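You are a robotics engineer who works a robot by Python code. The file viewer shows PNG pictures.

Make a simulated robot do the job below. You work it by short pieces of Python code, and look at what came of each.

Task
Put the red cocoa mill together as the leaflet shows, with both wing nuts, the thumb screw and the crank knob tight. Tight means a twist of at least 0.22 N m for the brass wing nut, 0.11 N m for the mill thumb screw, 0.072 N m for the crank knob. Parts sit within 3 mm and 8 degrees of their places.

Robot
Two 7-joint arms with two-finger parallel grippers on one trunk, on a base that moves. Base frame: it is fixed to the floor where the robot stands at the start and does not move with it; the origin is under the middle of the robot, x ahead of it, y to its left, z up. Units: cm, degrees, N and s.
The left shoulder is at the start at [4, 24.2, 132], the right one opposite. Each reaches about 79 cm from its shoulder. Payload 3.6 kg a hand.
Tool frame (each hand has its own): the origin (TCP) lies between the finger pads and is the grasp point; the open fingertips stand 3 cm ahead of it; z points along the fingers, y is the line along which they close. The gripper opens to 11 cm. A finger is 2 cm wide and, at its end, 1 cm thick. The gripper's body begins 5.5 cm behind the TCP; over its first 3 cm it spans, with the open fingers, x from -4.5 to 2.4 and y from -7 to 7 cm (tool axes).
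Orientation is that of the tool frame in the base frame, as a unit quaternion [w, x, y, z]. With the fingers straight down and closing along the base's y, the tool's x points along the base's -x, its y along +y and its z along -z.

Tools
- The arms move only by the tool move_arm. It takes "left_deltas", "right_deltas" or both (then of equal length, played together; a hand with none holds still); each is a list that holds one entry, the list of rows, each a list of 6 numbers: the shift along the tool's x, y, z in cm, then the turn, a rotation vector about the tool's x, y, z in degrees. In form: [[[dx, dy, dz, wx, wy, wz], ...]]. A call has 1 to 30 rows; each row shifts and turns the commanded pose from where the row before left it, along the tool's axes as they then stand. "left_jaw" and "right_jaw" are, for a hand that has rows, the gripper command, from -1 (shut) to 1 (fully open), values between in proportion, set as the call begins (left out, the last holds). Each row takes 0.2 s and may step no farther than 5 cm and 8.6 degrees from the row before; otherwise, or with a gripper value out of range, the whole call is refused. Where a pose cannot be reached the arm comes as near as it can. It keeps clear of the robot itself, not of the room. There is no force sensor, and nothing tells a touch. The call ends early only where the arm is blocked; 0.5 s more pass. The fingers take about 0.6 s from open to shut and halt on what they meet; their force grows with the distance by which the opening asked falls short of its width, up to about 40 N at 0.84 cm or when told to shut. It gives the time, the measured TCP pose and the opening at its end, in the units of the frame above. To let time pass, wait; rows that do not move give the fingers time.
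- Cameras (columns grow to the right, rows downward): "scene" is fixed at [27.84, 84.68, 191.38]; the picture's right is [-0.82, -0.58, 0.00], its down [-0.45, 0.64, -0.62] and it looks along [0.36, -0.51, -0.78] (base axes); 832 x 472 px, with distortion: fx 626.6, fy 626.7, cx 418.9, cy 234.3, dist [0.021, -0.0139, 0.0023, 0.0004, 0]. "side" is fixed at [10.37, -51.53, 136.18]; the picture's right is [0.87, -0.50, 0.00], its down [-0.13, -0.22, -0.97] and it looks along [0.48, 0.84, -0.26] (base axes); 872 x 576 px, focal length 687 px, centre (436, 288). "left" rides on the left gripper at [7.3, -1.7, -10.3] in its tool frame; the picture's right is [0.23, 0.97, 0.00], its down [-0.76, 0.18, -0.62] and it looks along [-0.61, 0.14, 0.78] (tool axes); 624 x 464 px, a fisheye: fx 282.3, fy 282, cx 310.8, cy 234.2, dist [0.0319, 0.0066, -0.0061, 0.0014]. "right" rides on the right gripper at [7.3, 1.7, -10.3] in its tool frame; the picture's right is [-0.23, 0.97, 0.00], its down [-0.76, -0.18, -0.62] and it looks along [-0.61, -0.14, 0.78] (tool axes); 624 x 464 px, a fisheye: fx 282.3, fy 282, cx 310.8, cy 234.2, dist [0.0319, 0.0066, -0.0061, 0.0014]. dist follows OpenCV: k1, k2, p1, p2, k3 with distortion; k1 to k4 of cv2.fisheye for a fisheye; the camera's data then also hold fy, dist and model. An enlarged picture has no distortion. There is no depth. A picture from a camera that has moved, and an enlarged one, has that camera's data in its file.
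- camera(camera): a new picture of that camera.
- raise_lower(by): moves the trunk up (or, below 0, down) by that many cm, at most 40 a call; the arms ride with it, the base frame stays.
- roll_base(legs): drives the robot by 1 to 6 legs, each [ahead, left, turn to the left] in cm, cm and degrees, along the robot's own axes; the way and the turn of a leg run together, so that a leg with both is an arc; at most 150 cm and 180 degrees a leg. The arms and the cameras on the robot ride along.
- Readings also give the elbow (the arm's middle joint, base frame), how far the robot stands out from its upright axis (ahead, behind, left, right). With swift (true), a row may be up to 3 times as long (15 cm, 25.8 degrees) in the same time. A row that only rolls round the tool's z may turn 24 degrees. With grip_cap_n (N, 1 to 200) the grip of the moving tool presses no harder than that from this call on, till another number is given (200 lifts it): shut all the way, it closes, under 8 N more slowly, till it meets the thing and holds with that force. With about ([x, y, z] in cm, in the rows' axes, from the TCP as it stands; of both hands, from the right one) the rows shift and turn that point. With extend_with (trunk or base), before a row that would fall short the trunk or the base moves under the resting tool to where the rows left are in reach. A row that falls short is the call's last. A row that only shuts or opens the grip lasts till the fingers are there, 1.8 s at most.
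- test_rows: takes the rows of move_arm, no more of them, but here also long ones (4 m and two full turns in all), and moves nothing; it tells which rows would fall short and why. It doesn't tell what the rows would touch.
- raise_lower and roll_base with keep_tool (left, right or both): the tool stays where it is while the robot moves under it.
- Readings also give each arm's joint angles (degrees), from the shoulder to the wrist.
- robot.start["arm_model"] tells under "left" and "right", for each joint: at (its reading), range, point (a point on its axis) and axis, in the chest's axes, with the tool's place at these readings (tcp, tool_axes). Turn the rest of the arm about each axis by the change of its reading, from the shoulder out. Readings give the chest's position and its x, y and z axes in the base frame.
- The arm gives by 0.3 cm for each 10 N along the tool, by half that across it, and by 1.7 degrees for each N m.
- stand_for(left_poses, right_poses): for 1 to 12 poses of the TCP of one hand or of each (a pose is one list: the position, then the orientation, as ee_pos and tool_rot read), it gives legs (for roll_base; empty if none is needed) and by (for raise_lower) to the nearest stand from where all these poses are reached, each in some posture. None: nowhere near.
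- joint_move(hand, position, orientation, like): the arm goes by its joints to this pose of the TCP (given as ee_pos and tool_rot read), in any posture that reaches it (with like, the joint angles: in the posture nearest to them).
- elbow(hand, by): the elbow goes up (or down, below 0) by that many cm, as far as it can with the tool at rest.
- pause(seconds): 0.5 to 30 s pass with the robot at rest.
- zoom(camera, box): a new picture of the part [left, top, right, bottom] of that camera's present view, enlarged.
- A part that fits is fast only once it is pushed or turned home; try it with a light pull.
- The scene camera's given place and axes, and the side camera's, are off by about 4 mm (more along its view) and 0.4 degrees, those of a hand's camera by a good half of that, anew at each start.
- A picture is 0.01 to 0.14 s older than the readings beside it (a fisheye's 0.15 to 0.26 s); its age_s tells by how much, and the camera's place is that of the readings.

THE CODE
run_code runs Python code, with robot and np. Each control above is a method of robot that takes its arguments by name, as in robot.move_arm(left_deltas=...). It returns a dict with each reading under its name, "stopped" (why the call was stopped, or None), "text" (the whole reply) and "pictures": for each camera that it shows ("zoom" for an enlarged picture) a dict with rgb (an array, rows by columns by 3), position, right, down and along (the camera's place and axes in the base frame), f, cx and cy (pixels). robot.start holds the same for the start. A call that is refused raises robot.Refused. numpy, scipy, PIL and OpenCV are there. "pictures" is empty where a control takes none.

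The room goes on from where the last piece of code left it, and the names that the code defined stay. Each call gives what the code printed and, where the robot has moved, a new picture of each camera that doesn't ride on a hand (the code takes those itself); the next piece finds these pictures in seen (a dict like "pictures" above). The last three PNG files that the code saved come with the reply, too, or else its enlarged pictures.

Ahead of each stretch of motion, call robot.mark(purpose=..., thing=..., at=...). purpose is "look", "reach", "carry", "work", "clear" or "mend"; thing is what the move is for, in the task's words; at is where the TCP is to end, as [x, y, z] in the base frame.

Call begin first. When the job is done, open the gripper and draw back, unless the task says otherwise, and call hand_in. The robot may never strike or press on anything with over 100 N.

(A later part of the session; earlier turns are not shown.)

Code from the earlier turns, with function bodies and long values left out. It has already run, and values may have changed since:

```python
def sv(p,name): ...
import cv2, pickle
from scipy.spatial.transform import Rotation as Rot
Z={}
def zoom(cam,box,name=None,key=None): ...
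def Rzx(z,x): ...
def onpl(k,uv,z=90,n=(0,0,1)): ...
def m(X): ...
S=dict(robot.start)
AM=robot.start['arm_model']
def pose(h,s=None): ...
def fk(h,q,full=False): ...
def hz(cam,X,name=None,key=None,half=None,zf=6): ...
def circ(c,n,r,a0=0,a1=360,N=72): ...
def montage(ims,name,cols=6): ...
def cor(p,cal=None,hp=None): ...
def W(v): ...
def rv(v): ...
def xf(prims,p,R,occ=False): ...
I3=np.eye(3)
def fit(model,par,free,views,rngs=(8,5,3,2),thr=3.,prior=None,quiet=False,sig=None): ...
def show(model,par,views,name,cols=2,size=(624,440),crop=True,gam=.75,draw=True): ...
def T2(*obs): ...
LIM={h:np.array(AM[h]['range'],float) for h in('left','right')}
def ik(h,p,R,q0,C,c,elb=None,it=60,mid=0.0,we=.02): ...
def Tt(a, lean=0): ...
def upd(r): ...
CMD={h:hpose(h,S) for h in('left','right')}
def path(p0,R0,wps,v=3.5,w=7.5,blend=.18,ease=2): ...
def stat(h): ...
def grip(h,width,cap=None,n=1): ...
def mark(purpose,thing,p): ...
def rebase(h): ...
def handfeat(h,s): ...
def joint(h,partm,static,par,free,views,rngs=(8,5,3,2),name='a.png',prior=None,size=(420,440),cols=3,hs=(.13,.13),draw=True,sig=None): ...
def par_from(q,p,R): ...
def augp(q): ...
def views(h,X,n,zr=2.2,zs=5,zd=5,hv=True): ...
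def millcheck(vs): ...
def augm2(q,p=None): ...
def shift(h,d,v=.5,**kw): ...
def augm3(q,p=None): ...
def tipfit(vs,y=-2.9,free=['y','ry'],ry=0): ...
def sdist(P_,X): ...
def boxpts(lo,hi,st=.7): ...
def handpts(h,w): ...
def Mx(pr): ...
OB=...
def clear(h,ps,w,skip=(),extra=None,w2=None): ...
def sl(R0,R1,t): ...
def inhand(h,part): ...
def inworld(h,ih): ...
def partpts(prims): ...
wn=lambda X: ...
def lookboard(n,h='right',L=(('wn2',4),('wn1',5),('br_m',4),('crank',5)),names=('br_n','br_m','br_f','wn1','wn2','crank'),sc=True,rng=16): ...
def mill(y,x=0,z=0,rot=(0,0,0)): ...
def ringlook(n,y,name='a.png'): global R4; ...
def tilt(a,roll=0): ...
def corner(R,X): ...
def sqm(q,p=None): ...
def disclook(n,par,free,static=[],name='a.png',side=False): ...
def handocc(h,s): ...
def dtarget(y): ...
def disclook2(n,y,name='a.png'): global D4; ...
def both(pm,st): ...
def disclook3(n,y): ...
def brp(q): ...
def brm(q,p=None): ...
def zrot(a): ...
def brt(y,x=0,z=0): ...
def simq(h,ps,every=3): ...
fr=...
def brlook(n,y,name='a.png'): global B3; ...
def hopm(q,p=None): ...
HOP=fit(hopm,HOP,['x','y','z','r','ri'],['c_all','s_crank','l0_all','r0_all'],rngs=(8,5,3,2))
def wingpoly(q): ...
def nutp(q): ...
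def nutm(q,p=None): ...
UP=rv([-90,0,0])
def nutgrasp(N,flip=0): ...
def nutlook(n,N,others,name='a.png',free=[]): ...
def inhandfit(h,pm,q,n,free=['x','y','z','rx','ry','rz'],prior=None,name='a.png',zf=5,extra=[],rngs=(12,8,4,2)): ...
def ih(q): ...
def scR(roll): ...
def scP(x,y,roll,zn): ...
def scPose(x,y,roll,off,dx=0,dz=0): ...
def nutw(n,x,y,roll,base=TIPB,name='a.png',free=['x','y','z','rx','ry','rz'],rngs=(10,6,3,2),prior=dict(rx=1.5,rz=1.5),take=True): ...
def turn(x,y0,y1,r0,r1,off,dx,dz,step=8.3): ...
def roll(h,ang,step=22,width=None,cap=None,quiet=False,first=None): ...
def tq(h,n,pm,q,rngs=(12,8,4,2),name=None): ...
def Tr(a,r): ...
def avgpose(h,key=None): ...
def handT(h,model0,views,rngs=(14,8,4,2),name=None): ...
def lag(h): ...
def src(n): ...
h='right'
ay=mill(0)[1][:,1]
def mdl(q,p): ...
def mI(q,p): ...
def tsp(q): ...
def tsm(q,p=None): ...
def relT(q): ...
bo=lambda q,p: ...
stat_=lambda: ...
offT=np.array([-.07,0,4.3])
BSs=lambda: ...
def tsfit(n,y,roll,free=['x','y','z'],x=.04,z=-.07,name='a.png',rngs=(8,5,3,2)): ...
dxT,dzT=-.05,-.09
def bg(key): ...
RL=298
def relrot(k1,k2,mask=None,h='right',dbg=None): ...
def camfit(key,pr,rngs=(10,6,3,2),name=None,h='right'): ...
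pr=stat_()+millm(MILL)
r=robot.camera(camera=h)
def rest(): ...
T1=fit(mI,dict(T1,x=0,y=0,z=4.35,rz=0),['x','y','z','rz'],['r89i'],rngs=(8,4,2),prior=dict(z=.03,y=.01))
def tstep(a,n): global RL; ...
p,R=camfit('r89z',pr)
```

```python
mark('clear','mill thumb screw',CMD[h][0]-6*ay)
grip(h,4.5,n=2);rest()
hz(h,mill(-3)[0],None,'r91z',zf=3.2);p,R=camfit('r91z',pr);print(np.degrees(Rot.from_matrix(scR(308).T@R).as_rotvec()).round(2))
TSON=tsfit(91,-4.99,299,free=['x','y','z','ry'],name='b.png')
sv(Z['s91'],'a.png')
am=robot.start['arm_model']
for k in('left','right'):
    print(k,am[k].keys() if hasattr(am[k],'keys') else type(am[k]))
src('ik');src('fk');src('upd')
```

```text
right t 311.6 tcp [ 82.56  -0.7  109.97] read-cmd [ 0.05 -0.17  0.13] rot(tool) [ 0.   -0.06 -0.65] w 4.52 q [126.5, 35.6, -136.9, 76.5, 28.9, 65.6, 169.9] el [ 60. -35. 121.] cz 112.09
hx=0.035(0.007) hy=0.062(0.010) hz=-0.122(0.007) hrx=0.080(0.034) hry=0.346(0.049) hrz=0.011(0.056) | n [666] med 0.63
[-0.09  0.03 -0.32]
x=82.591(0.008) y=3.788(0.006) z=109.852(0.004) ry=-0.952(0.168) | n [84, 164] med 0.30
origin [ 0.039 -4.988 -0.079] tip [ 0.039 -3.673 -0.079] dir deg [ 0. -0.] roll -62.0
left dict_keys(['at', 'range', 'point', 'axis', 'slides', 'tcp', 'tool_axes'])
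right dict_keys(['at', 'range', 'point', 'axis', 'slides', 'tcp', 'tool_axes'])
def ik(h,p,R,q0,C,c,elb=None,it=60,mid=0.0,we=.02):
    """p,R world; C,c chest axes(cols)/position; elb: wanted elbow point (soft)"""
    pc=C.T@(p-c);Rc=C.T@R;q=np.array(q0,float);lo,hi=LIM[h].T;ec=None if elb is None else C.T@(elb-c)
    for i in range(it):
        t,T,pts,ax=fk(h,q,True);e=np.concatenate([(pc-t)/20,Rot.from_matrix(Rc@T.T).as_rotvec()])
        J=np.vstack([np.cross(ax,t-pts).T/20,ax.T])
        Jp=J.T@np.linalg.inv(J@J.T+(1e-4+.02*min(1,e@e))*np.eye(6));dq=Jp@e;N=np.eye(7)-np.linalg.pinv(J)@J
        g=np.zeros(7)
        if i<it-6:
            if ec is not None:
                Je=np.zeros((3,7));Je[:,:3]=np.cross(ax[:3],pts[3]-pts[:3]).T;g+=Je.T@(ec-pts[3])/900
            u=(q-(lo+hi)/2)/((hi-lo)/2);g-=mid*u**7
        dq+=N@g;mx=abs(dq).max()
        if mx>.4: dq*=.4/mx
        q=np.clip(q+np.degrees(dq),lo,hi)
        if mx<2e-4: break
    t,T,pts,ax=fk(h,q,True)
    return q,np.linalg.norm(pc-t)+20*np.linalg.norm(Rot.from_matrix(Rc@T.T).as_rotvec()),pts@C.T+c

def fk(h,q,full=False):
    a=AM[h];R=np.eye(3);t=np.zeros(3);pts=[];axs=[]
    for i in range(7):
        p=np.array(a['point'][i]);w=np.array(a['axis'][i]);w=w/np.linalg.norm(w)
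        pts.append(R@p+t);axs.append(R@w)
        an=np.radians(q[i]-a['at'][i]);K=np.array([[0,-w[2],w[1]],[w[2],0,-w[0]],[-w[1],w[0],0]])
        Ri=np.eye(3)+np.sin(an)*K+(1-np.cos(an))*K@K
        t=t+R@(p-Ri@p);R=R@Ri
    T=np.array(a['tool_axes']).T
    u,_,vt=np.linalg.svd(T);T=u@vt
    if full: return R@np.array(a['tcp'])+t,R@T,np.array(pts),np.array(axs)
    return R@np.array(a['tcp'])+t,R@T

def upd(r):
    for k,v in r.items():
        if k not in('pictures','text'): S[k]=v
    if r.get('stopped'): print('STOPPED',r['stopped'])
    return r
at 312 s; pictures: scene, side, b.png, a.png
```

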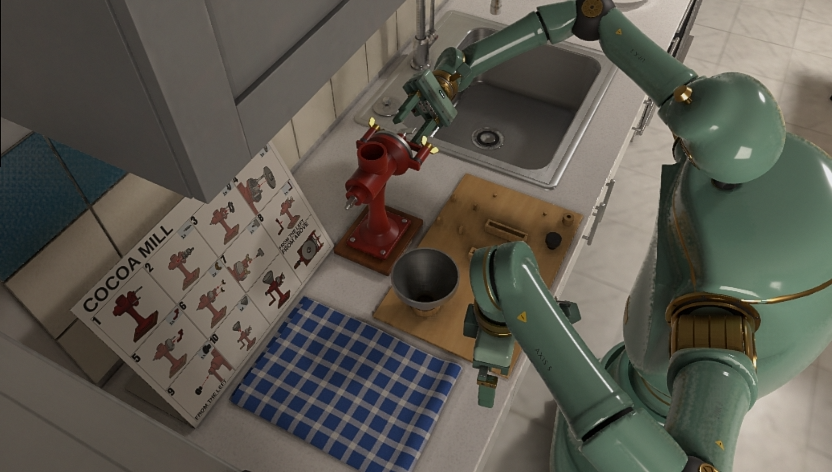

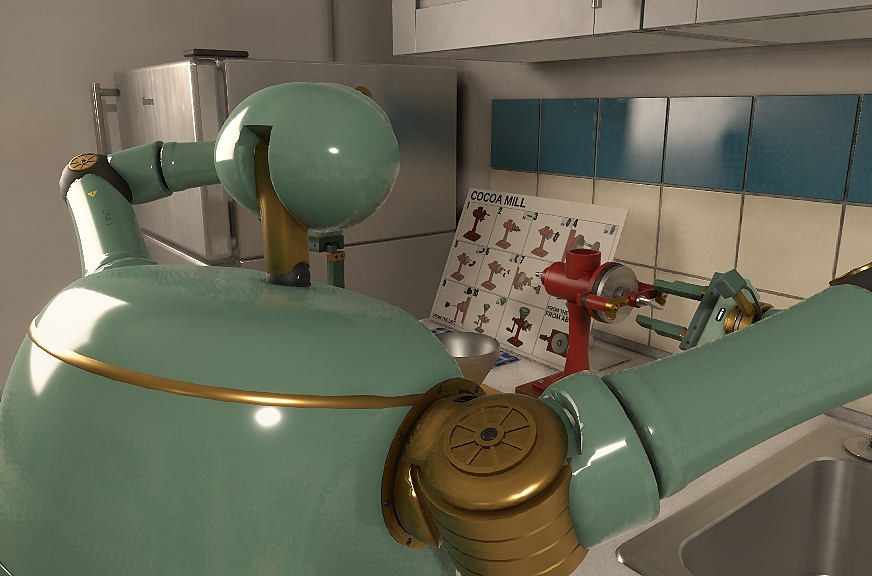

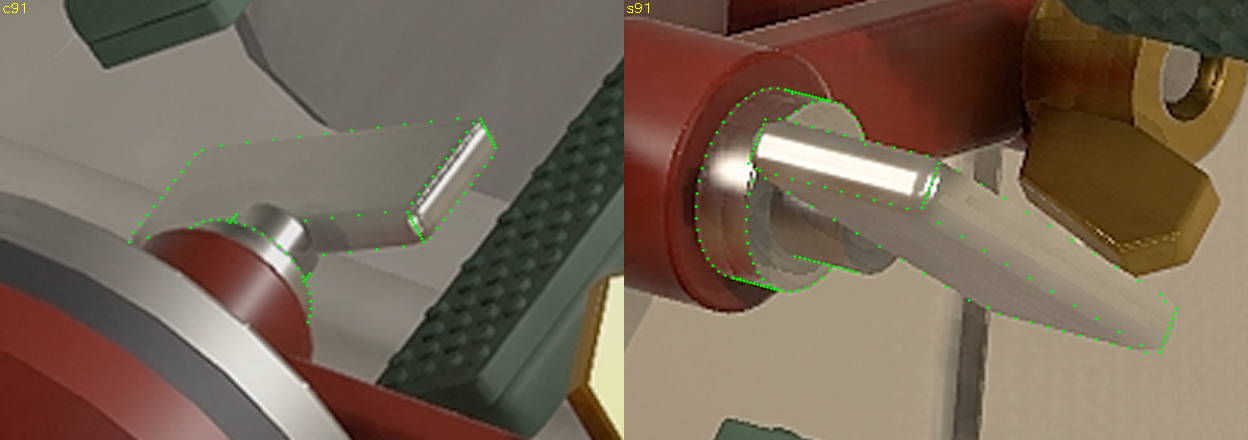

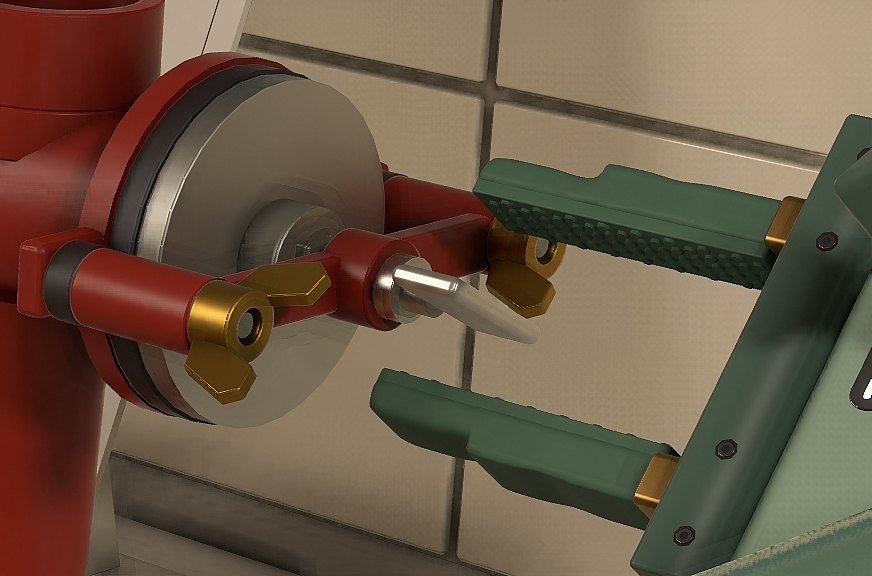

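```python
OB['thumb']=tsm(TSON)
print(AM['left']['range'],AM['right']['range'])
print(np.round(AM['left']['point'],1),np.round(AM['left']['axis'],2),AM['left']['at'],AM['left']['tcp'])
print(m(pose('left')[0]),S['left_joint angles'],S['robot x, y, heading'],S['stands out'],S['chest position'],S['chest axes'],S['trunk travel left (down, up)'])
p=robot.camera(camera='left')['pictures']['left'];sv(p,'a.png')
hz('left',W([51.7,20,94]),'b.png','l92',zf=2.5)
ims=[cv2.resize(Z[k]['rgb'],(624,420)) for k in('c_crank','s_crank','l1_cr','l2_cr')];montage(ims,'c.png',2)
```

```text
[[-66.0, 170.0], [-23.0, 147.0], [-147.0, 147.0], [2.0, 144.0], [-164.0, 164.0], [-164.0, 164.0], [-172.0, 172.0]] [[-66.0, 170.0], [-23.0, 147.0], [-147.0, 147.0], [2.0, 144.0], [-164.0, 164.0], [-164.0, 164.0], [-172.0, 172.0]]
[[ 1.9 17.4  0. ]
 [ 1.9 24.2  0. ]
 [ 4.9 32.5  3. ]
 [14.2 50.7 11.2]
 [21.8 46.2 15.2]
 [34.4 32.4 20.9]
 [34.7 32.4 15.4]] [[ 0.   -1.   -0.  ]
 [-0.7  -0.    0.71]
 [-0.32 -0.89 -0.32]
 [ 0.52  0.12 -0.85]
 [-0.64  0.71 -0.29]
 [-0.89  0.09  0.45]
 [-0.06  0.    1.  ]] [134.65, 63.23, -104.8, 109.52, 163.86, -132.75, 96.1] [35.41, 32.35, 1.96]
[ 48.748  38.046 110.94 ] [169.7, 63.4, -132.9, 118.7, 163.8, -119.8, 87.1] [17.43, 0.89, 19.3] [67.9, 32.4, 58.7, 48.4] [24.78, 3.27, 112.09] [[0.9229, 0.32, -0.2141], [-0.3276, 0.9448, 0.0], [0.2023, 0.0702, 0.9768]] [-23.4, 52.9]
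at 312 s; pictures: a.png, b.png, c.png
```

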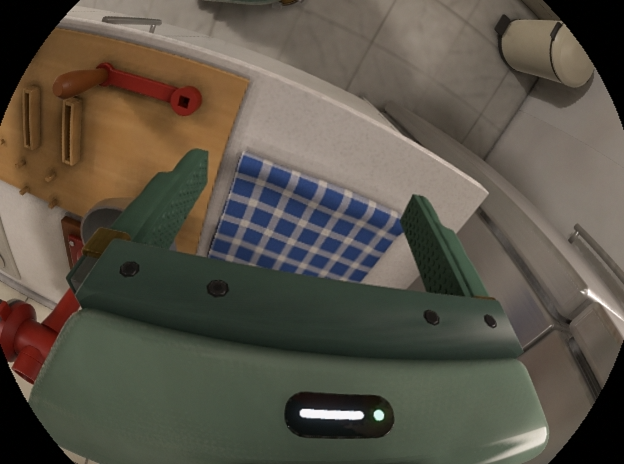

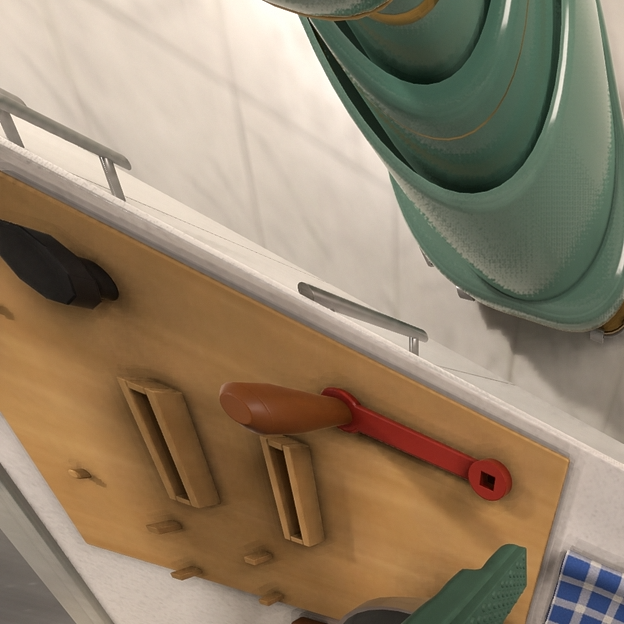

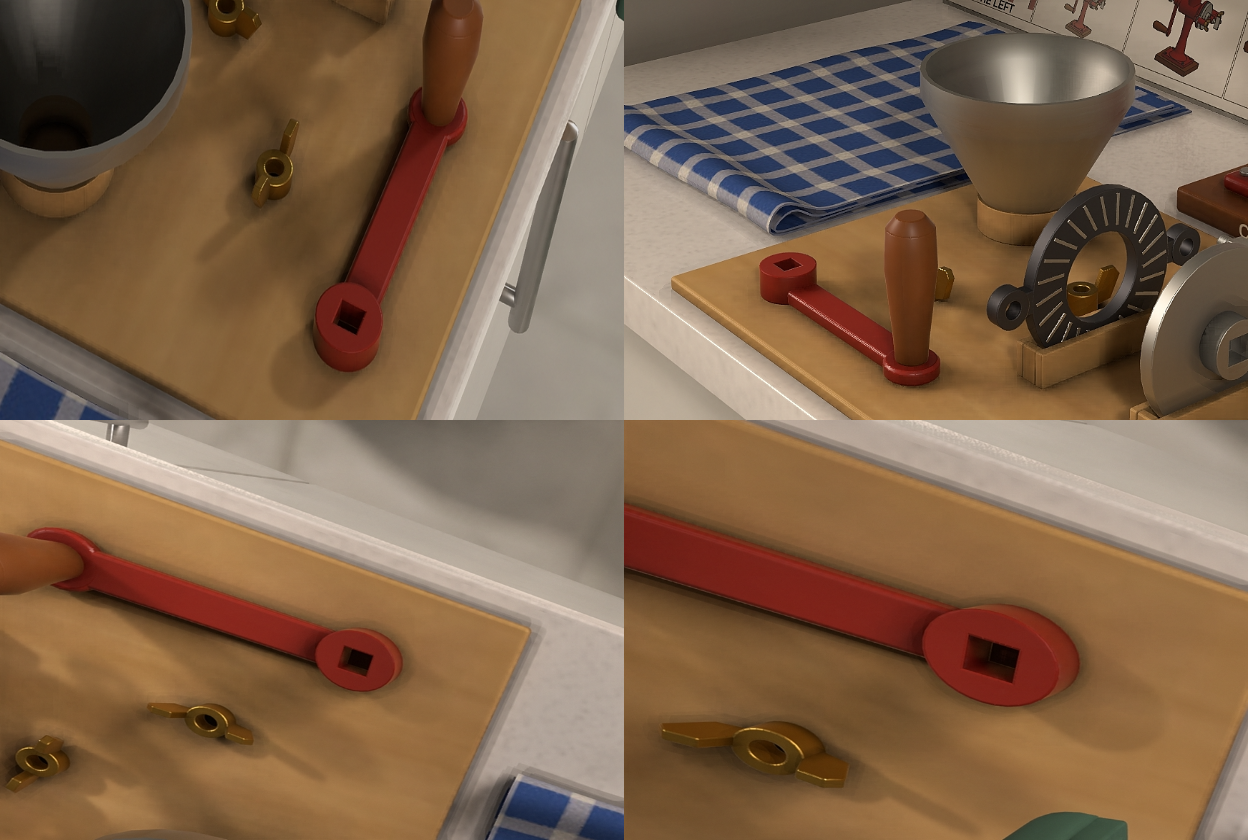

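```python
# crank local: origin hub's bottom centre, y from outer face toward the mill (down on board), x along arm toward handle
def crp(q):
    H=q['hh'];L=q['L'];s=q['sq']/2
    pr=[('cyl',(0,-H,0),(0,0,0),q['hr']),('box',(L/2,-q['at']/2,0),(L/2-1.2,q['at']/2,q['aw']),I3),('cyl',(L,-q['et'],0),(L,0,0),q['er'])]
    pr+=[('poly',[(s,-H,s),(s,-H,-s)]),('poly',[(s,-H,-s),(-s,-H,-s)]),('poly',[(-s,-H,-s),(-s,-H,s)]),('poly',[(-s,-H,s),(s,-H,s)])] if 0 else [('seg',(s,-H,s),(s,-H,-s)),('seg',(s,-H,-s),(-s,-H,-s)),('seg',(-s,-H,-s),(-s,-H,s)),('seg',(-s,-H,s),(s,-H,s))]
    pr+=[('cyl',(L,-q['top']+2.2,0),(L,-q['top']+1.2,0),q['gr'],'s'),('cyl',(L,-q['top']+1.2,0),(L,-q['et'],0),.85,''),('circ',(L,-q['top'],0),(0,1,0),q['tr'])]
    return pr
def crm(q,p=None): return xf(crp(q),*fr(q))
CR=dict(x=51.7,y=25.4,z=91.8,rx=0.,ry=0.,rz=-90.,base=UP,hh=1.5,L=11.,sq=1.1,hr=1.4,at=.7,aw=.8,et=.7,er=1.3,top=8.,gr=1.1,tr=.65)
V=['c_crank','s_crank']
CR=fit(crm,CR,['x','y','rz','L','hr','top'],V,rngs=(12,8,5))
CR=fit(crm,CR,['x','y','z','rz','hh','L','sq','hr','at','aw','et','er','top','gr','tr'],V,rngs=(6,4,3,2),prior=dict(z=.03))
show(crm,CR,V+['l1_cr','l2_cr'],'a.png')
print([k for k in Z if 'k' in k or 'all' in k])
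montage([cv2.resize(Z[k]['rgb'],(624,500)) for k in('r77k','c77k')],'b.png',2)
```

```text
x=51.701(0.004) y=25.400(0.005) rz=-89.519(0.033) L=10.959(0.010) hr=1.491(0.003) top=8.068(0.009) | n [312, 339] med 0.77
x=51.695(0.004) y=25.404(0.006) z=91.867(0.012) rz=-89.724(0.035) hh=1.457(0.014) L=10.993(0.011) sq=1.109(0.014) hr=1.497(0.004) at=0.579(0.018) aw=0.889(0.009) et=0.767(0.017) er=1.357(0.006) top=7.995(0.015) gr=1.238(0.006) tr=0.715(0.010) | n [276, 327] med 0.37
['c_crank', 's_crank', 'c_all', 'r0_all', 'l0_all', 'scene0_crank', 'side0_crank', 'left0_crank', 'right0_crank', 'scene0_neck', 'side0_neck', 'left0_neck', 'right0_neck', 'r17_crank', 'r18_crank', 'r19_crank', 'r20_crank', 'r34_crank', 'r40_crank', 'r41_crank', 'r74_crank', 'r77k', 'c77k']
at 312 s; pictures: a.png, b.png
```

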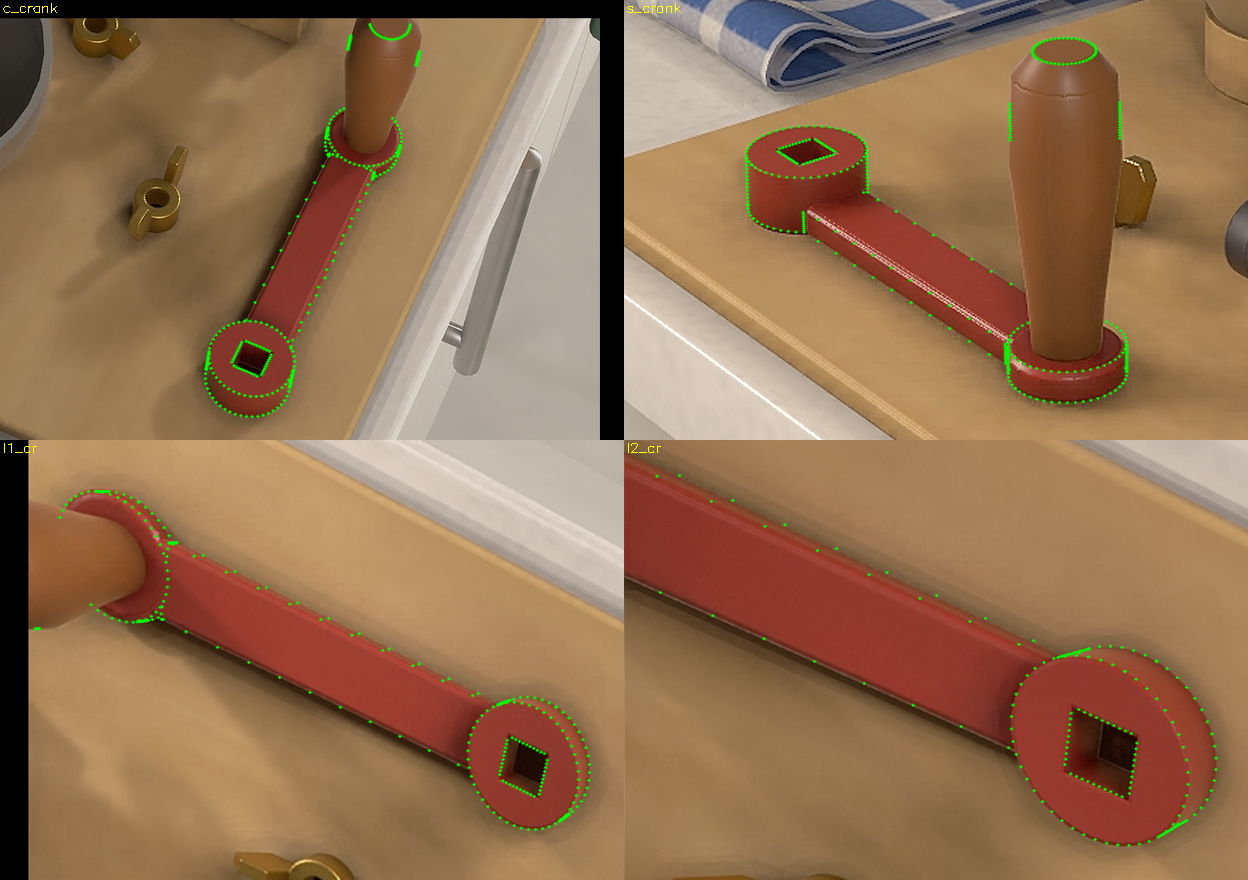

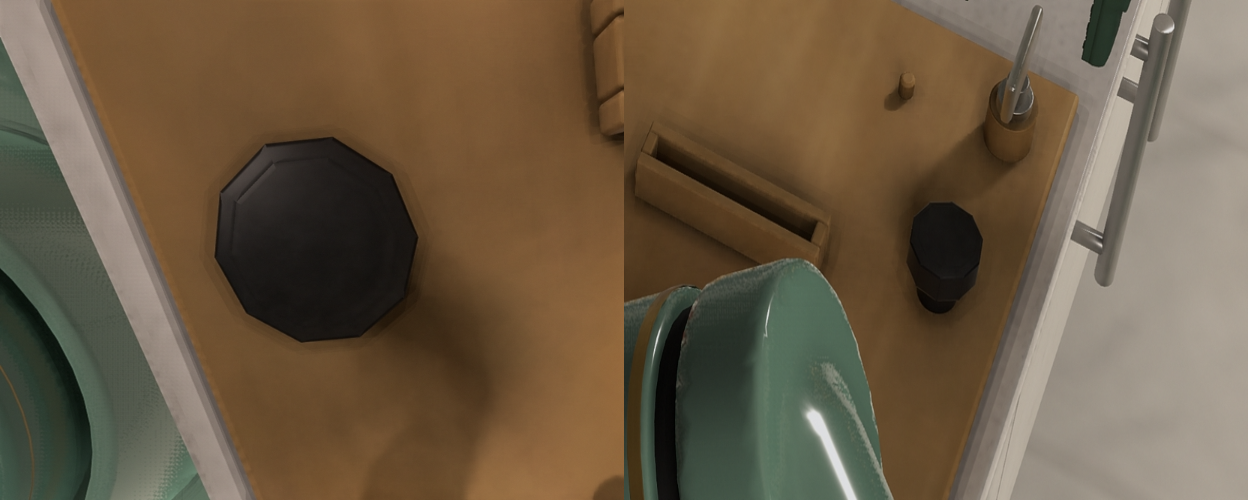

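```python
OB['crank']=crm(CR)
def grab(cam,box,key,name=None):
    robot.camera(camera=cam);q=zoom(cam,box,name,key);q['S']={k:v for k,v in S.items() if k not in('pictures','arm_model','text')};return q
grab('left',[400,130,624,400],'l93f','a.png')
grab('right',[170,0,470,220],'r93f','b.png')
grab('side',[60,20,520,330],'s93f','c.png')
print(OB['cab'],OB['leaflet'],OB['wall'],OB['hopper'],HOP)
```

```text
[('box', array([ 99.337, -27.518, 180.   ]), (21, 94, 35), array([[ 0.992, -0.128,  0.   ],
       [ 0.128,  0.992,  0.   ],
       [ 0.   ,  0.   ,  1.   ]]))] [('box', array([ 88.91 ,  53.312, 104.5  ]), (0.6, 21, 15.8), array([[ 0.92 , -0.128,  0.372],
       [ 0.119,  0.992,  0.048],
       [-0.375,  0.   ,  0.927]]))] [('box', array([114.055,  14.712, 120.   ]), (6, 200, 40), array([[ 0.992, -0.128,  0.   ],
       [ 0.128,  0.992,  0.   ],
       [ 0.   ,  0.   ,  1.   ]]))] [('cyl', array([63.479, 32.619, 91.7  ]), array([63.479, 32.619, 94.   ]), 2.9, '01s'), ('cyl', array([63.479, 32.619, 94.   ]), array([63.479, 32.619, 97.   ]), 4.3, '01s'), ('cyl', array([63.479, 32.619, 97.   ]), array([63.479, 32.619, 99.   ]), 5.4, '01s'), ('cyl', array([63.479, 32.619, 99.   ]), array([ 63.479,  32.619, 101.15 ]), 6.1, '01s')] {'x': 67.12905199617789, 'y': 24.232168961232922, 'z': 101.13111832644692, 'r': 5.7895005754138245, 'ri': 5.788357068113946}
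at 312 s; pictures: a.png, b.png, c.png
```

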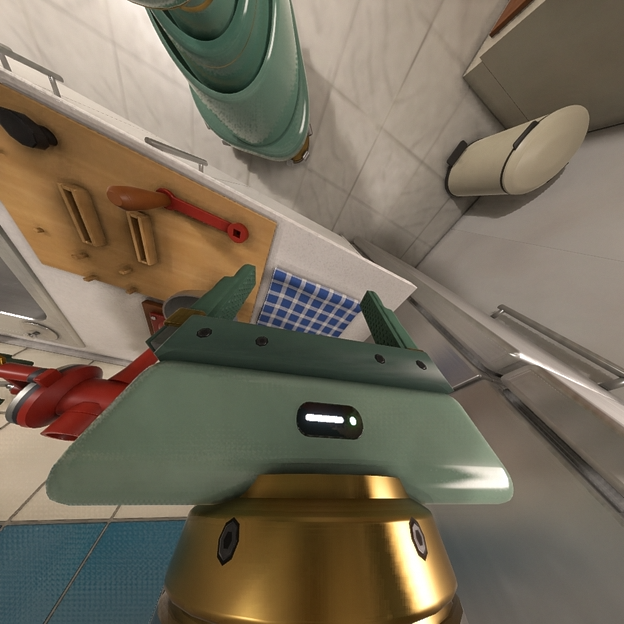

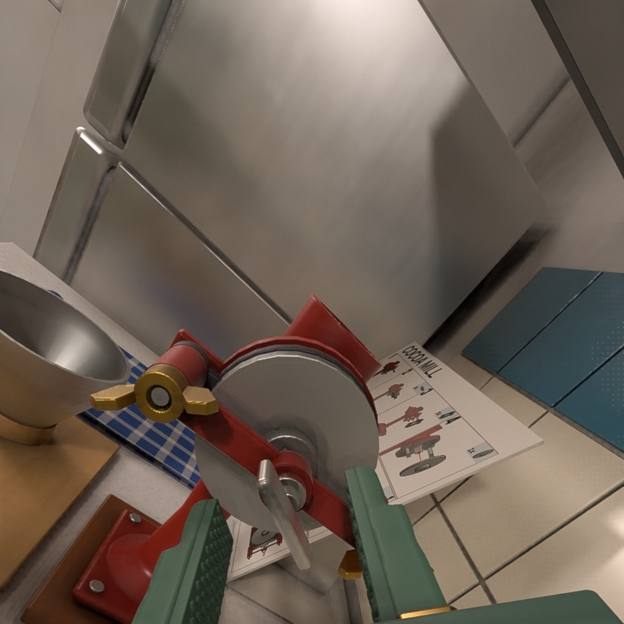

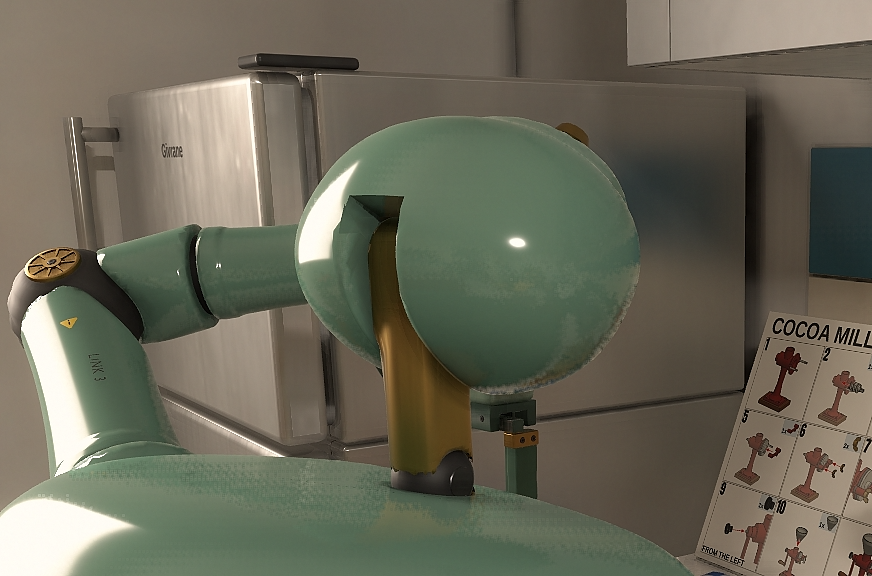

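```python
print('counter end',m(onpl(cor('l93f'),(417,286),90.5)))
print('fridge top back',T2(('s93f',(745,87)),('r93f',(545,205))))
print('fridge seam back',T2(('s93f',(743,392)),('r93f',(360,388))))
print('seam front (side panel)',T2(('s93f',(345,448)),('r93f',(120,162)),('l93f',(482,378))))
print('seam front (door)',T2(('s93f',(290,446)),('r93f',(84,122)),('l93f',(517,358))))
print('bin',m(onpl(cor('l93f'),(458,178),0)),'floor fridge corner',m(onpl(cor('l93f'),(355,243),3)))
```

```text
counter end [46.186 64.204 90.5  ]
fridge top back (array([104.911,  72.63 , 144.708]), [0.2, 0.2])
fridge seam back (array([100.367,  67.016, 108.77 ]), [0.23, 0.23])
seam front (side panel) (array([ 52.261,  73.249, 107.647]), [0.11, 0.06, 0.16])
seam front (door) (array([ 46.54 ,  72.776, 108.118]), [0.52, 0.16, 0.59])
bin [ -6.869 112.609   0.   ] floor fridge corner [50.686 75.397  3.   ]
at 312 s; pictures: none, as the robot has not moved
```

```python
OB['fridge']=Mx([('box',(76,103.,72),(30,30,73),I3)])
C0=np.array(S['chest axes']).T;c0=np.array(S['chest position']);bx0,by0,hd0=S['robot x, y, heading']
def chest_at(bx,by,phi,dz=0):
    D=rv([0,0,7.35+phi-hd0]);b=np.array([bx0,by0,0])
    Rh=rv([0,0,7.35+phi]);c=W([bx,by,0])+D@(c0-b)+Rh@np.array([-.33*dz,0,dz]);return D@C0@rv([0,-.46*dz,0]),c
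def LR(roll): return mill(0)[1]@Rzx([0,-1,0],[0,0,1])@rv([0,0,roll])
def seq(h,ps,q,C,c,mid=.03,it=14):
    out=[]
    for p_,R_ in ps:
        q,e,pts=ik(h,p_,R_,q,C,c,it=it,mid=mid);out.append((q,e,pts))
    return out
def rep(o,lab,every=100):
    Q=np.array([a[0] for a in o]);E=np.array([a[1] for a in o]);el=np.array([m(a[2][3]) for a in o])
    print(lab,'maxerr %.2f'%E.max(),'end',Q[-1].round(0),'el',el[-1].round(0),'elymax %.0f'%el[:,1].max(),'min',Q.min(0).round(0),'max',Q.max(0).round(0))
qL=np.array(S['left_joint angles']);pL,RL_=pose('left')
for b in[(17.5,-2,12),(17.5,8,0),(17.5,12,-8),(19,16,-8),(19,10,-12),(19,20,-12)]:
    C,c=chest_at(*b);t,T=fk('left',qL);p0=c+C@t;R0=C@T
    print('base',b,'hand',m(p0).round(0),'sh',m(c+C@np.array([1.9,24.2,0])).round(0))
    g=W([51.7,22.4,94.9]);o=seq('left',path(p0,R0,[(g+[0,0,8],Tt(0)),(g,Tt(0))]),qL,C,c);rep(o,' pick')
    ins=mill(15.7,0,-3)[0]
    o2=seq('left',path(g,Tt(0),[(g+[0,0,9],Tt(0)),(W([66,32,116]),sl(Tt(0),LR(-2),.5)),(ins+4*ay,LR(-2)),(ins,LR(0))]),o[-1][0],C,c);rep(o2,' insert')
```

```text
base (17.5, -2, 12) hand [ 49.  37. 111.] sh [ 22.  23. 112.]
 pick maxerr 0.07 end [ 112.   48.  -95.  132.  129. -105.   15.] el [ 40.  49. 115.] elymax 52 min [ 112.   48. -127.  119.  129. -123.   15.] max [ 165.   65.  -93.  132.  164. -105.   88.]
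 insert maxerr 16.28 end [  94.    0.   60.   16.   90. -145. -172.] el [ 52.  32. 108.] elymax 54 min [  67.    0.  -95.   16.   90. -153. -172.] max [126.  67.  62. 132. 146. -60.  15.]
base (17.5, 8, 0) hand [ 56.  40. 111.] sh [ 27.  32. 112.]
 pick maxerr 0.09 end [ 115.   43.  -97.  139.  128. -101.   37.] el [ 51.  51. 117.] elymax 59 min [ 115.   43. -127.  119.  128. -123.   36.] max [ 165.   65.  -94.  139.  164. -101.   88.]
 insert maxerr 2.92 end [  80.   -5.   44.   51.  132. -164. -172.] el [ 57.  31. 102.] elymax 62 min [  53.   -5.  -97.   49.  106. -164. -172.] max [130.  79.  44. 139. 148. -37.  36.]
base (17.5, 12, -8) hand [ 60.  38. 111.] sh [ 30.  34. 112.]
 pick maxerr 0.10 end [117.  45. -99. 143. 128. -99.  46.] el [ 57.  51. 117.] elymax 60 min [ 117.   45. -127.  120.  128. -123.   45.] max [165.  65. -95. 143. 164. -99.  88.]
 insert maxerr 2.25 end [  70.   -2.   38.   68.  137. -160. -172.] el [58. 31. 97.] elymax 65 min [  43.   -2.  -98.   67.  100. -160. -172.] max [134.  89.  38. 144. 149. -26.  46.]
base (19, 16, -8) hand [ 62.  42. 111.] sh [ 32.  38. 112.]
 pick maxerr 0.10 end [117.  34. -98. 141. 127. -97.  53.] el [ 60.  50. 118.] elymax 64 min [ 117.   34. -127.  120.  127. -122.   51.] max [165.  65. -93. 141. 164. -97.  89.]
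 insert maxerr 1.32 end [  68.   -8.   37.   76.  133. -157. -172.] el [58. 32. 96.] elymax 68 min [  45.   -8.  -97.   75.   88. -157. -172.] max [134.  83.  37. 144. 148. -25.  53.]
base (19, 10, -12) hand [ 64.  33. 111.] sh [ 33.  31. 112.]
 pick maxerr 6.97 end [ 119.   55. -101.  144.  128. -100.   48.] el [ 57.  51. 117.] elymax 56 min [ 119.   55. -127.  120.  128. -123.   47.] max [ 165.   66.  -96.  144.  164. -100.   88.]
 insert maxerr 26.86 end [  62.    8.   33.   77.  145. -151. -172.] el [59. 32. 94.] elymax 63 min [  50.    8. -147.   75.  110. -151. -172.] max [170. 101.  33. 144. 164. -31.  48.]
base (19, 20, -12) hand [ 64.  43. 111.] sh [ 33.  41. 112.]
 pick maxerr 0.06 end [117.  30. -99. 139. 127. -95.  58.] el [ 63.  49. 119.] elymax 66 min [ 117.   30. -127.  120.  127. -122.   56.] max [165.  64. -93. 139. 164. -95.  89.]
 insert maxerr 2.47 end [  66.  -10.   39.   82.  129. -155. -172.] el [58. 32. 95.] elymax 70 min [  42.  -10.  -98.   81.   79. -155. -172.] max [135.  82.  39. 144. 147. -19.  58.]
at 312 s; pictures: none, as the robot has not moved
```

```python
def trial(b,sg=1,dz=0,verbose=True):
    C,c=chest_at(*b,dz);t,T=fk('left',qL);p0=c+C@t;R0=C@T
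    print('base',b,dz,'sg',sg,'hand',m(p0).round(0),'sh',m(c+C@np.array([1.9,24.2,0])).round(0))
    g=W([51.7,22.4,94.9]);o=seq('left',path(p0,R0,[(g+[0,0,8],Tt(0)),(g,Tt(0))]),qL,C,c);rep(o,' pick')
    ins=mill(15.7,0,-3)[0]
    o2=seq('left',path(g,Tt(0),[(g+[0,0,9],Tt(0)),(W([58,28,112]),Tr(-30,sg*60)),(W([70,32,114]),Tr(-60,sg*120)),(ins+4*ay,Tr(-90,sg*179)),(ins,LR(0))]),o[-1][0],C,c);rep(o2,' insert')
    k=mill(18.3)[0]
    for d in(1,-1):
        o3=seq('left',[(k,LR(d*r)) for r in range(0,330,8)],o2[-1][0],C,c)
        n=next((i for i,a in enumerate(o3) if a[1]>.3),len(o3))
        if n: rep(o3[:n],f' roll to {d*8*(n-1)}')
for b in[(17.5,8,0),(19,12,-4),(19,16,-8)]:
    trial(b,1);trial(b,-1)
```

```text
base (17.5, 8, 0) 0 sg 1 hand [ 56.  40. 111.] sh [ 27.  32. 112.]
 pick maxerr 0.09 end [ 115.   43.  -97.  139.  128. -101.   37.] el [ 51.  51. 117.] elymax 59 min [ 115.   43. -127.  119.  128. -123.   36.] max [ 165.   65.  -94.  139.  164. -101.   88.]
 insert maxerr 2.92 end [  80.   -5.   44.   51.  132. -164. -172.] el [ 57.  31. 102.] elymax 59 min [  68.   -5.  -97.   48.  131. -164. -172.] max [ 129.   65.   44.  139.  161. -100.   36.]
base (17.5, 8, 0) 0 sg -1 hand [ 56.  40. 111.] sh [ 27.  32. 112.]
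 pick maxerr 0.09 end [ 115.   43.  -97.  139.  128. -101.   37.] el [ 51.  51. 117.] elymax 59 min [ 115.   43. -127.  119.  128. -123.   36.] max [ 165.   65.  -94.  139.  164. -101.   88.]
 insert maxerr 2.66 end [  74.   22.  -19.   51.  153. -108.  144.] el [ 54.  42. 100.] elymax 59 min [  74.   22.  -97.   47.  131. -114.   35.] max [132.  65. -19. 139. 164. -96. 144.]
 roll to 328 maxerr 0.00 end [  79.    4.   27.   49.  135. -148. -154.] el [ 57.  36. 102.] elymax 43 min [  76.    4.  -18.   49.  135. -148. -154.] max [  79.   23.   27.   49.  156. -113.  148.]
 roll to -24 maxerr 0.00 end [  78.   25.  -22.   49.  158. -111.  170.] el [ 55.  44. 102.] elymax 44 min [  77.   23.  -22.   49.  156. -113.  148.] max [  78.   25.  -18.   49.  158. -111.  170.]
base (19, 12, -4) 0 sg 1 hand [ 60.  41. 111.] sh [ 30.  35. 112.]
 pick maxerr 0.10 end [116.  39. -98. 142. 127. -98.  46.] el [ 57.  51. 118.] elymax 62 min [ 116.   39. -127.  120.  127. -122.   45.] max [165.  65. -93. 142. 164. -98.  88.]
 insert maxerr 0.08 end [  71.   -7.   37.   68.  136. -160. -172.] el [58. 31. 97.] elymax 62 min [  60.   -7.  -97.   67.  130. -160. -172.] max [130.  68.  37. 142. 158. -93.  46.]
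 roll to 8 maxerr 0.23 end [  74.   -3.   36.   67.  143. -164. -172.] el [59. 33. 99.] elymax 34 min [  73.   -3.   33.   67.  140. -164. -172.] max [  74.   -1.   36.   67.  143. -157. -170.]
 roll to -328 maxerr 0.00 end [  68.   29.  -17.   67.  152. -101.  117.] el [56. 48. 99.] elymax 48 min [  67.   -1.  -17.   67.  137. -157. -170.] max [  73.   29.   33.   67.  152. -101.  117.]
base (19, 12, -4) 0 sg -1 hand [ 60.  41. 111.] sh [ 30.  35. 112.]
 pick maxerr 0.10 end [116.  39. -98. 142. 127. -98.  46.] el [ 57.  51. 118.] elymax 62 min [ 116.   39. -127.  120.  127. -122.   45.] max [165.  65. -93. 142. 164. -98.  88.]
 insert maxerr 1.53 end [ 67.  31. -26.  68. 154. -92. 140.] el [55. 48. 98.] elymax 62 min [  67.   31.  -97.   66.  130. -102.   43.] max [133.  69. -26. 142. 164. -87. 140.]
 roll to 328 maxerr 0.00 end [  70.    4.   25.   67.  137. -143. -148.] el [58. 36. 97.] elymax 49 min [  67.    4.  -24.   67.  137. -143. -148.] max [ 70.  33.  25.  67. 157. -96. 145.]
 roll to -32 maxerr 0.04 end [ 72.  36. -32.  67. 161. -92. 172.] el [ 55.  51. 101.] elymax 51 min [ 70.  33. -32.  67. 157. -96. 145.] max [ 72.  36. -24.  67. 161. -92. 172.]
base (19, 16, -8) 0 sg 1 hand [ 62.  42. 111.] sh [ 32.  38. 112.]
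 pick maxerr 0.10 end [117.  34. -98. 141. 127. -97.  53.] el [ 60.  50. 118.] elymax 64 min [ 117.   34. -127.  120.  127. -122.   51.] max [165.  65. -93. 141. 164. -97.  89.]
 insert maxerr 0.13 end [  68.   -8.   37.   76.  133. -157. -172.] el [58. 32. 96.] elymax 64 min [  56.   -8.  -97.   75.  130. -157. -172.] max [130.  69.  37. 141. 153. -89.  53.]
 roll to 8 maxerr 0.03 end [  71.   -4.   37.   75.  140. -161. -172.] el [59. 34. 97.] elymax 35 min [  70.   -4.   34.   75.  137. -161. -172.] max [  71.   -3.   37.   75.  140. -154. -169.]
 roll to -328 maxerr 0.00 end [ 65.  33. -18.  75. 150. -91. 116.] el [57. 51. 98.] elymax 51 min [  62.   -3.  -18.   75.  134. -154. -169.] max [ 70.  33.  34.  75. 150. -91. 116.]
base (19, 16, -8) 0 sg -1 hand [ 62.  42. 111.] sh [ 32.  38. 112.]
 pick maxerr 0.10 end [117.  34. -98. 141. 127. -97.  53.] el [ 60.  50. 118.] elymax 64 min [ 117.   34. -127.  120.  127. -122.   51.] max [165.  65. -93. 141. 164. -97.  89.]
 insert maxerr 1.47 end [ 65.  37. -31.  76. 154. -80. 136.] el [56. 52. 98.] elymax 65 min [  65.   35.  -97.   74.  130. -101.   49.] max [133.  72. -31. 141. 164. -77. 136.]
 roll to 328 maxerr 0.00 end [  67.    2.   26.   75.  134. -140. -147.] el [59. 37. 96.] elymax 53 min [  62.    2.  -28.   75.  134. -140. -147.] max [ 67.  39.  26.  75. 156. -84. 141.]
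 roll to -32 maxerr 0.00 end [ 69.  41. -33.  75. 160. -82. 170.] el [ 56.  54. 100.] elymax 54 min [ 67.  39. -33.  75. 156. -84. 141.] max [ 69.  41. -28.  75. 160. -82. 170.]
at 312 s; pictures: none, as the robot has not moved
```

```python
q=np.array([90.7, 43.9, -73.7, 76.7, -30.2, 55.6, -159.1])
for mid in(0,.003,.01):
    o=seq('right',turn(0,-5.3,-5.19,-62,298,offT,dxT,dzT),q,C0,c0,mid=mid);rep(o,f'mid {mid} fwd')
    o=seq('right',turn(0,-5.3,-5.19,298,-62,offT,dxT,dzT,step=21),np.array([124.6, 37.6, -132.8, 76.8, 25.2, 63.6, 162.9]),C0,c0,mid=mid);rep(o,f'mid {mid} back')
print('real fwd [124.6, 37.6, -132.8, 76.8, 25.2, 63.6, 162.9] back [78.8, 39.3, -52.5, 76.3, -52.6, 61.5, -149.0]')
def swivel(h,p,R,q0,C,c,zs):
    for z in zs:
        sh=c+C@np.array([1.9,24.2 if h=='left' else -24.2,0]);wr=p-19*R[:,2];mid_=(sh+wr)/2
        out=W([0,20 if h=='left' else -20,0])*np.cos(np.radians(z))+np.array([0,0,20*np.sin(np.radians(z))])
        L0=LIM[h].copy();LIM[h]=np.array([[-400,400]]*7,float)
        q,e,pts=ik(h,p,R,q0,C,c,elb=mid_+out,it=150);LIM[h]=L0
        print('  sw',z,q.round(0),round(e,2),'el',m(pts[3]).round(0))
for b,dz in[((19,14,-6),0),((19,14,-6),6),((20,14,-6),12)]:
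    C,c=chest_at(*b,dz);print(b,dz,'sh',m(c+C@np.array([1.9,24.2,0])).round(0))
    swivel('left',mill(18.3)[0],LR(0),[67,39,-28,75,156,-84,141],C,c,[-60,-40,-20,0,20])
```

```text
mid 0 fwd maxerr 0.01 end [ 130.   31. -147.   76.   37.   72.  154.] el [ 60. -32. 123.] elymax -32 min [  92.   31. -147.   76.  -28.   54. -152.] max [130.  44. -76.  76.  37.  72. 154.]
mid 0 back maxerr 0.00 end [  79.   39.  -53.   76.  -52.   61. -148.] el [ 59. -36. 103.] elymax -35 min [  79.   39. -128.   76.  -52.   55. -148.] max [122.  44. -53.  76.  21.  62. 146.]
mid 0.003 fwd maxerr 0.00 end [ 130.   31. -147.   76.   37.   72.  154.] el [ 60. -32. 123.] elymax -32 min [  92.   31. -147.   76.  -29.   55. -152.] max [130.  44. -75.  76.  37.  72. 154.]
mid 0.003 back maxerr 0.00 end [  79.   39.  -53.   76.  -53.   61. -148.] el [ 59. -36. 103.] elymax -35 min [  79.   39. -128.   76.  -53.   55. -148.] max [122.  44. -53.  76.  21.  62. 146.]
mid 0.01 fwd maxerr 0.00 end [ 128.   34. -141.   76.   32.   68.  158.] el [ 60. -33. 121.] elymax -33 min [  91.   34. -141.   76.  -29.   55. -151.] max [128.  44. -75.  76.  32.  68. 158.]
mid 0.01 back maxerr 0.00 end [  79.   38.  -52.   76.  -54.   61. -148.] el [ 59. -35. 103.] elymax -35 min [  79.   38. -128.   76.  -54.   55. -148.] max [122.  44. -52.  76.  21.  62. 146.]
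real fwd [124.6, 37.6, -132.8, 76.8, 25.2, 63.6, 162.9] back [78.8, 39.3, -52.5, 76.3, -52.6, 61.5, -149.0]
(19, 14, -6) 0 sh [ 31.  37. 112.]
  sw -60 [ 66.  30. -15.  71. 149. -97. 150.] 0.0 el [56. 49. 98.]
  sw -40 [ 72.  40. -35.  71. 162. -85. 137.] 0.0 el [ 56.  53. 101.]
  sw -20 [ 83.  48. -60.  71. 179. -77. 123.] 0.0 el [ 55.  56. 106.]
  sw 0 [100.  51. -89.  71. 201. -74. 109.] 0.0 el [ 55.  57. 111.]
  sw 20 [ 117.   48. -119.   71.  224.  -77.   97.] 0.0 el [ 56.  56. 116.]
(19, 14, -6) 6 sh [ 29.  37. 118.]
  sw -60 [  62.   27.  -17.   61.  151. -100.  140.] 0.0 el [ 54.  48. 103.]
  sw -40 [ 67.  36. -38.  61. 165. -89. 129.] 0.0 el [ 54.  51. 106.]
  sw -20 [ 77.  43. -62.  61. 182. -82. 117.] 0.0 el [ 54.  54. 110.]
  sw 0 [ 90.  45. -89.  61. 203. -80. 104.] 0.0 el [ 55.  54. 114.]
  sw 20 [ 104.   43. -115.   61.  224.  -82.   94.] 0.0 el [ 56.  54. 118.]
(20, 14, -6) 12 sh [ 28.  37. 124.]
  sw -60 [  58.   25.  -19.   51.  152. -103.  131.] 0.0 el [ 54.  47. 108.]
  sw -40 [ 63.  32. -40.  51. 167. -94. 121.] 0.0 el [ 54.  50. 110.]
  sw -20 [ 71.  37. -63.  51. 185. -88. 111.] 0.0 el [ 54.  51. 114.]
  sw 0 [ 81.  39. -88.  51. 205. -86. 101.] 0.0 el [ 55.  52. 117.]
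  sw 20 [  91.   38. -112.   51.  226.  -88.   92.] 0.0 el [ 56.  51. 120.]
at 312 s; pictures: none, as the robot has not moved
```

```python
hz('scene',W([67.1,24.2,97]),'a.png','c94h',zf=5)
hz('right',W([67.1,24.2,97]),'b.png','r94h',zf=4)
sv(Z['s_crank'],'c.png')
```

```text
at 312 s; pictures: a.png, b.png, c.png
```

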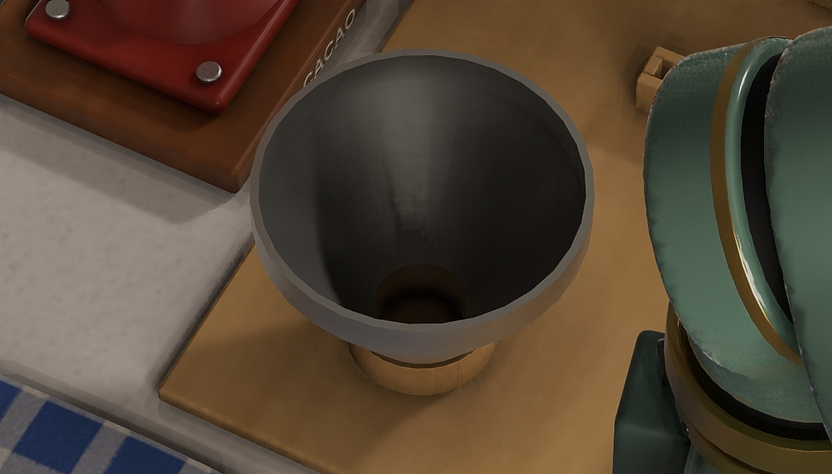

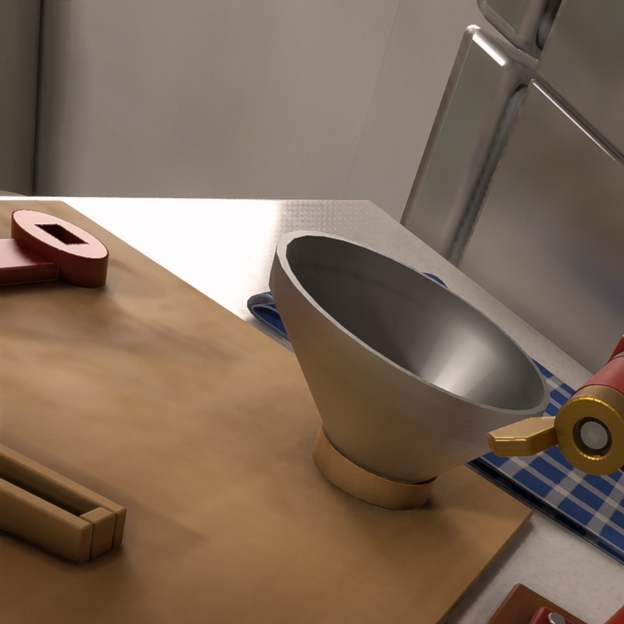

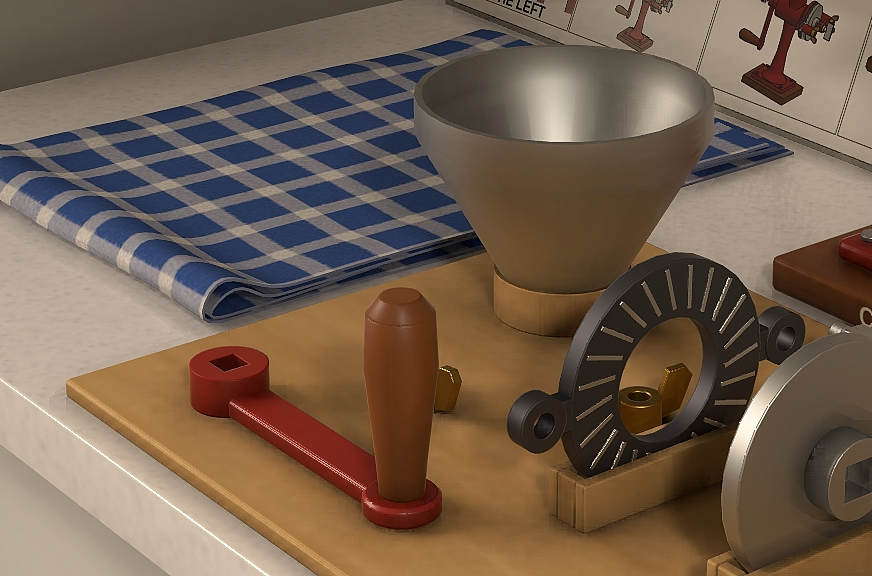

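```python
def cone_sil(A,ra,B,rb,cam):
    u=(B-A);L=np.linalg.norm(u);u/=L;v=cam-A;hgt=v@u;w=v-hgt*u;d=np.linalg.norm(w);w/=d;n=np.cross(u,w)
    ca=np.clip((ra+(rb-ra)*hgt/L)/d,-1,1);sa=np.sqrt(1-ca*ca)
    return [('seg',A+ra*(ca*w+s*sa*n)+u*.15,B+rb*(ca*w+s*sa*n)-u*.15) for s in(1,-1)]
def hom(q,p):
    o,R=fr(q);d=-R[:,2]
    pr=[('poly',circ(o,R[:,2],q['R'],N=96)),('poly',circ(o,R[:,2],q['Ri'],N=96))]
    pr+=cone_sil(o+d*q['hb'],q['R'],o+d*q['dc'],q['rb'],p['position'])
    if q.get('ls',0)>0: pr+=[('cyl',o+d*q['dc'],o+d*(q['dc']+q['ls']),q['rs'],'1s'),('cyl',o+d*(q['dc']-.2),o+d*q['dc'],q['rb'],'1')]
    return pr
HO=dict(x=67.13,y=24.23,z=101.13,rx=0.,ry=0.,rz=0.,R=6.05,Ri=5.79,hb=1.1,dc=7.4,rb=2.6)
V=['c94h','s_crank']
HO=fit(hom,HO,['x','y','z','R','Ri','hb','rb'],V,rngs=(8,5,3,2))
rg=lambda q,p:[('cyl',W([q['x'],q['y'],91.8]),W([q['x'],q['y'],q['z']]),q['r'],'01s')]+[('cyl',W([q['x'],q['y'],93.9]),W([q['x'],q['y'],94.5]),2.6,''),('cyl',W([q['x'],q['y'],97]),W([q['x'],q['y'],97.1]),4.3,''),('cyl',W([q['x'],q['y'],100]),W([q['x'],q['y'],101]),6.05,'')]
RG=fit(rg,dict(x=67.13,y=24.23,z=93.5,r=2.75),['x','y','z','r'],V,rngs=(8,5,3,2))
show(lambda q,p:hom(q,p)+rg(RG,p),HO,V+['r94h'],'a.png',cols=3,size=(420,420))
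```

```text
x=67.124(0.007) y=24.318(0.009) z=101.125(0.006) R=5.829(0.007) Ri=5.828(0.007) hb=1.818(0.057) rb=2.666(0.042) | n [141, 173] med 0.51
x=66.926(0.015) y=24.285(0.016) z=93.615(0.017) r=2.748(0.014) | n [34, 58] med 0.38
at 312 s; pictures: a.png
```

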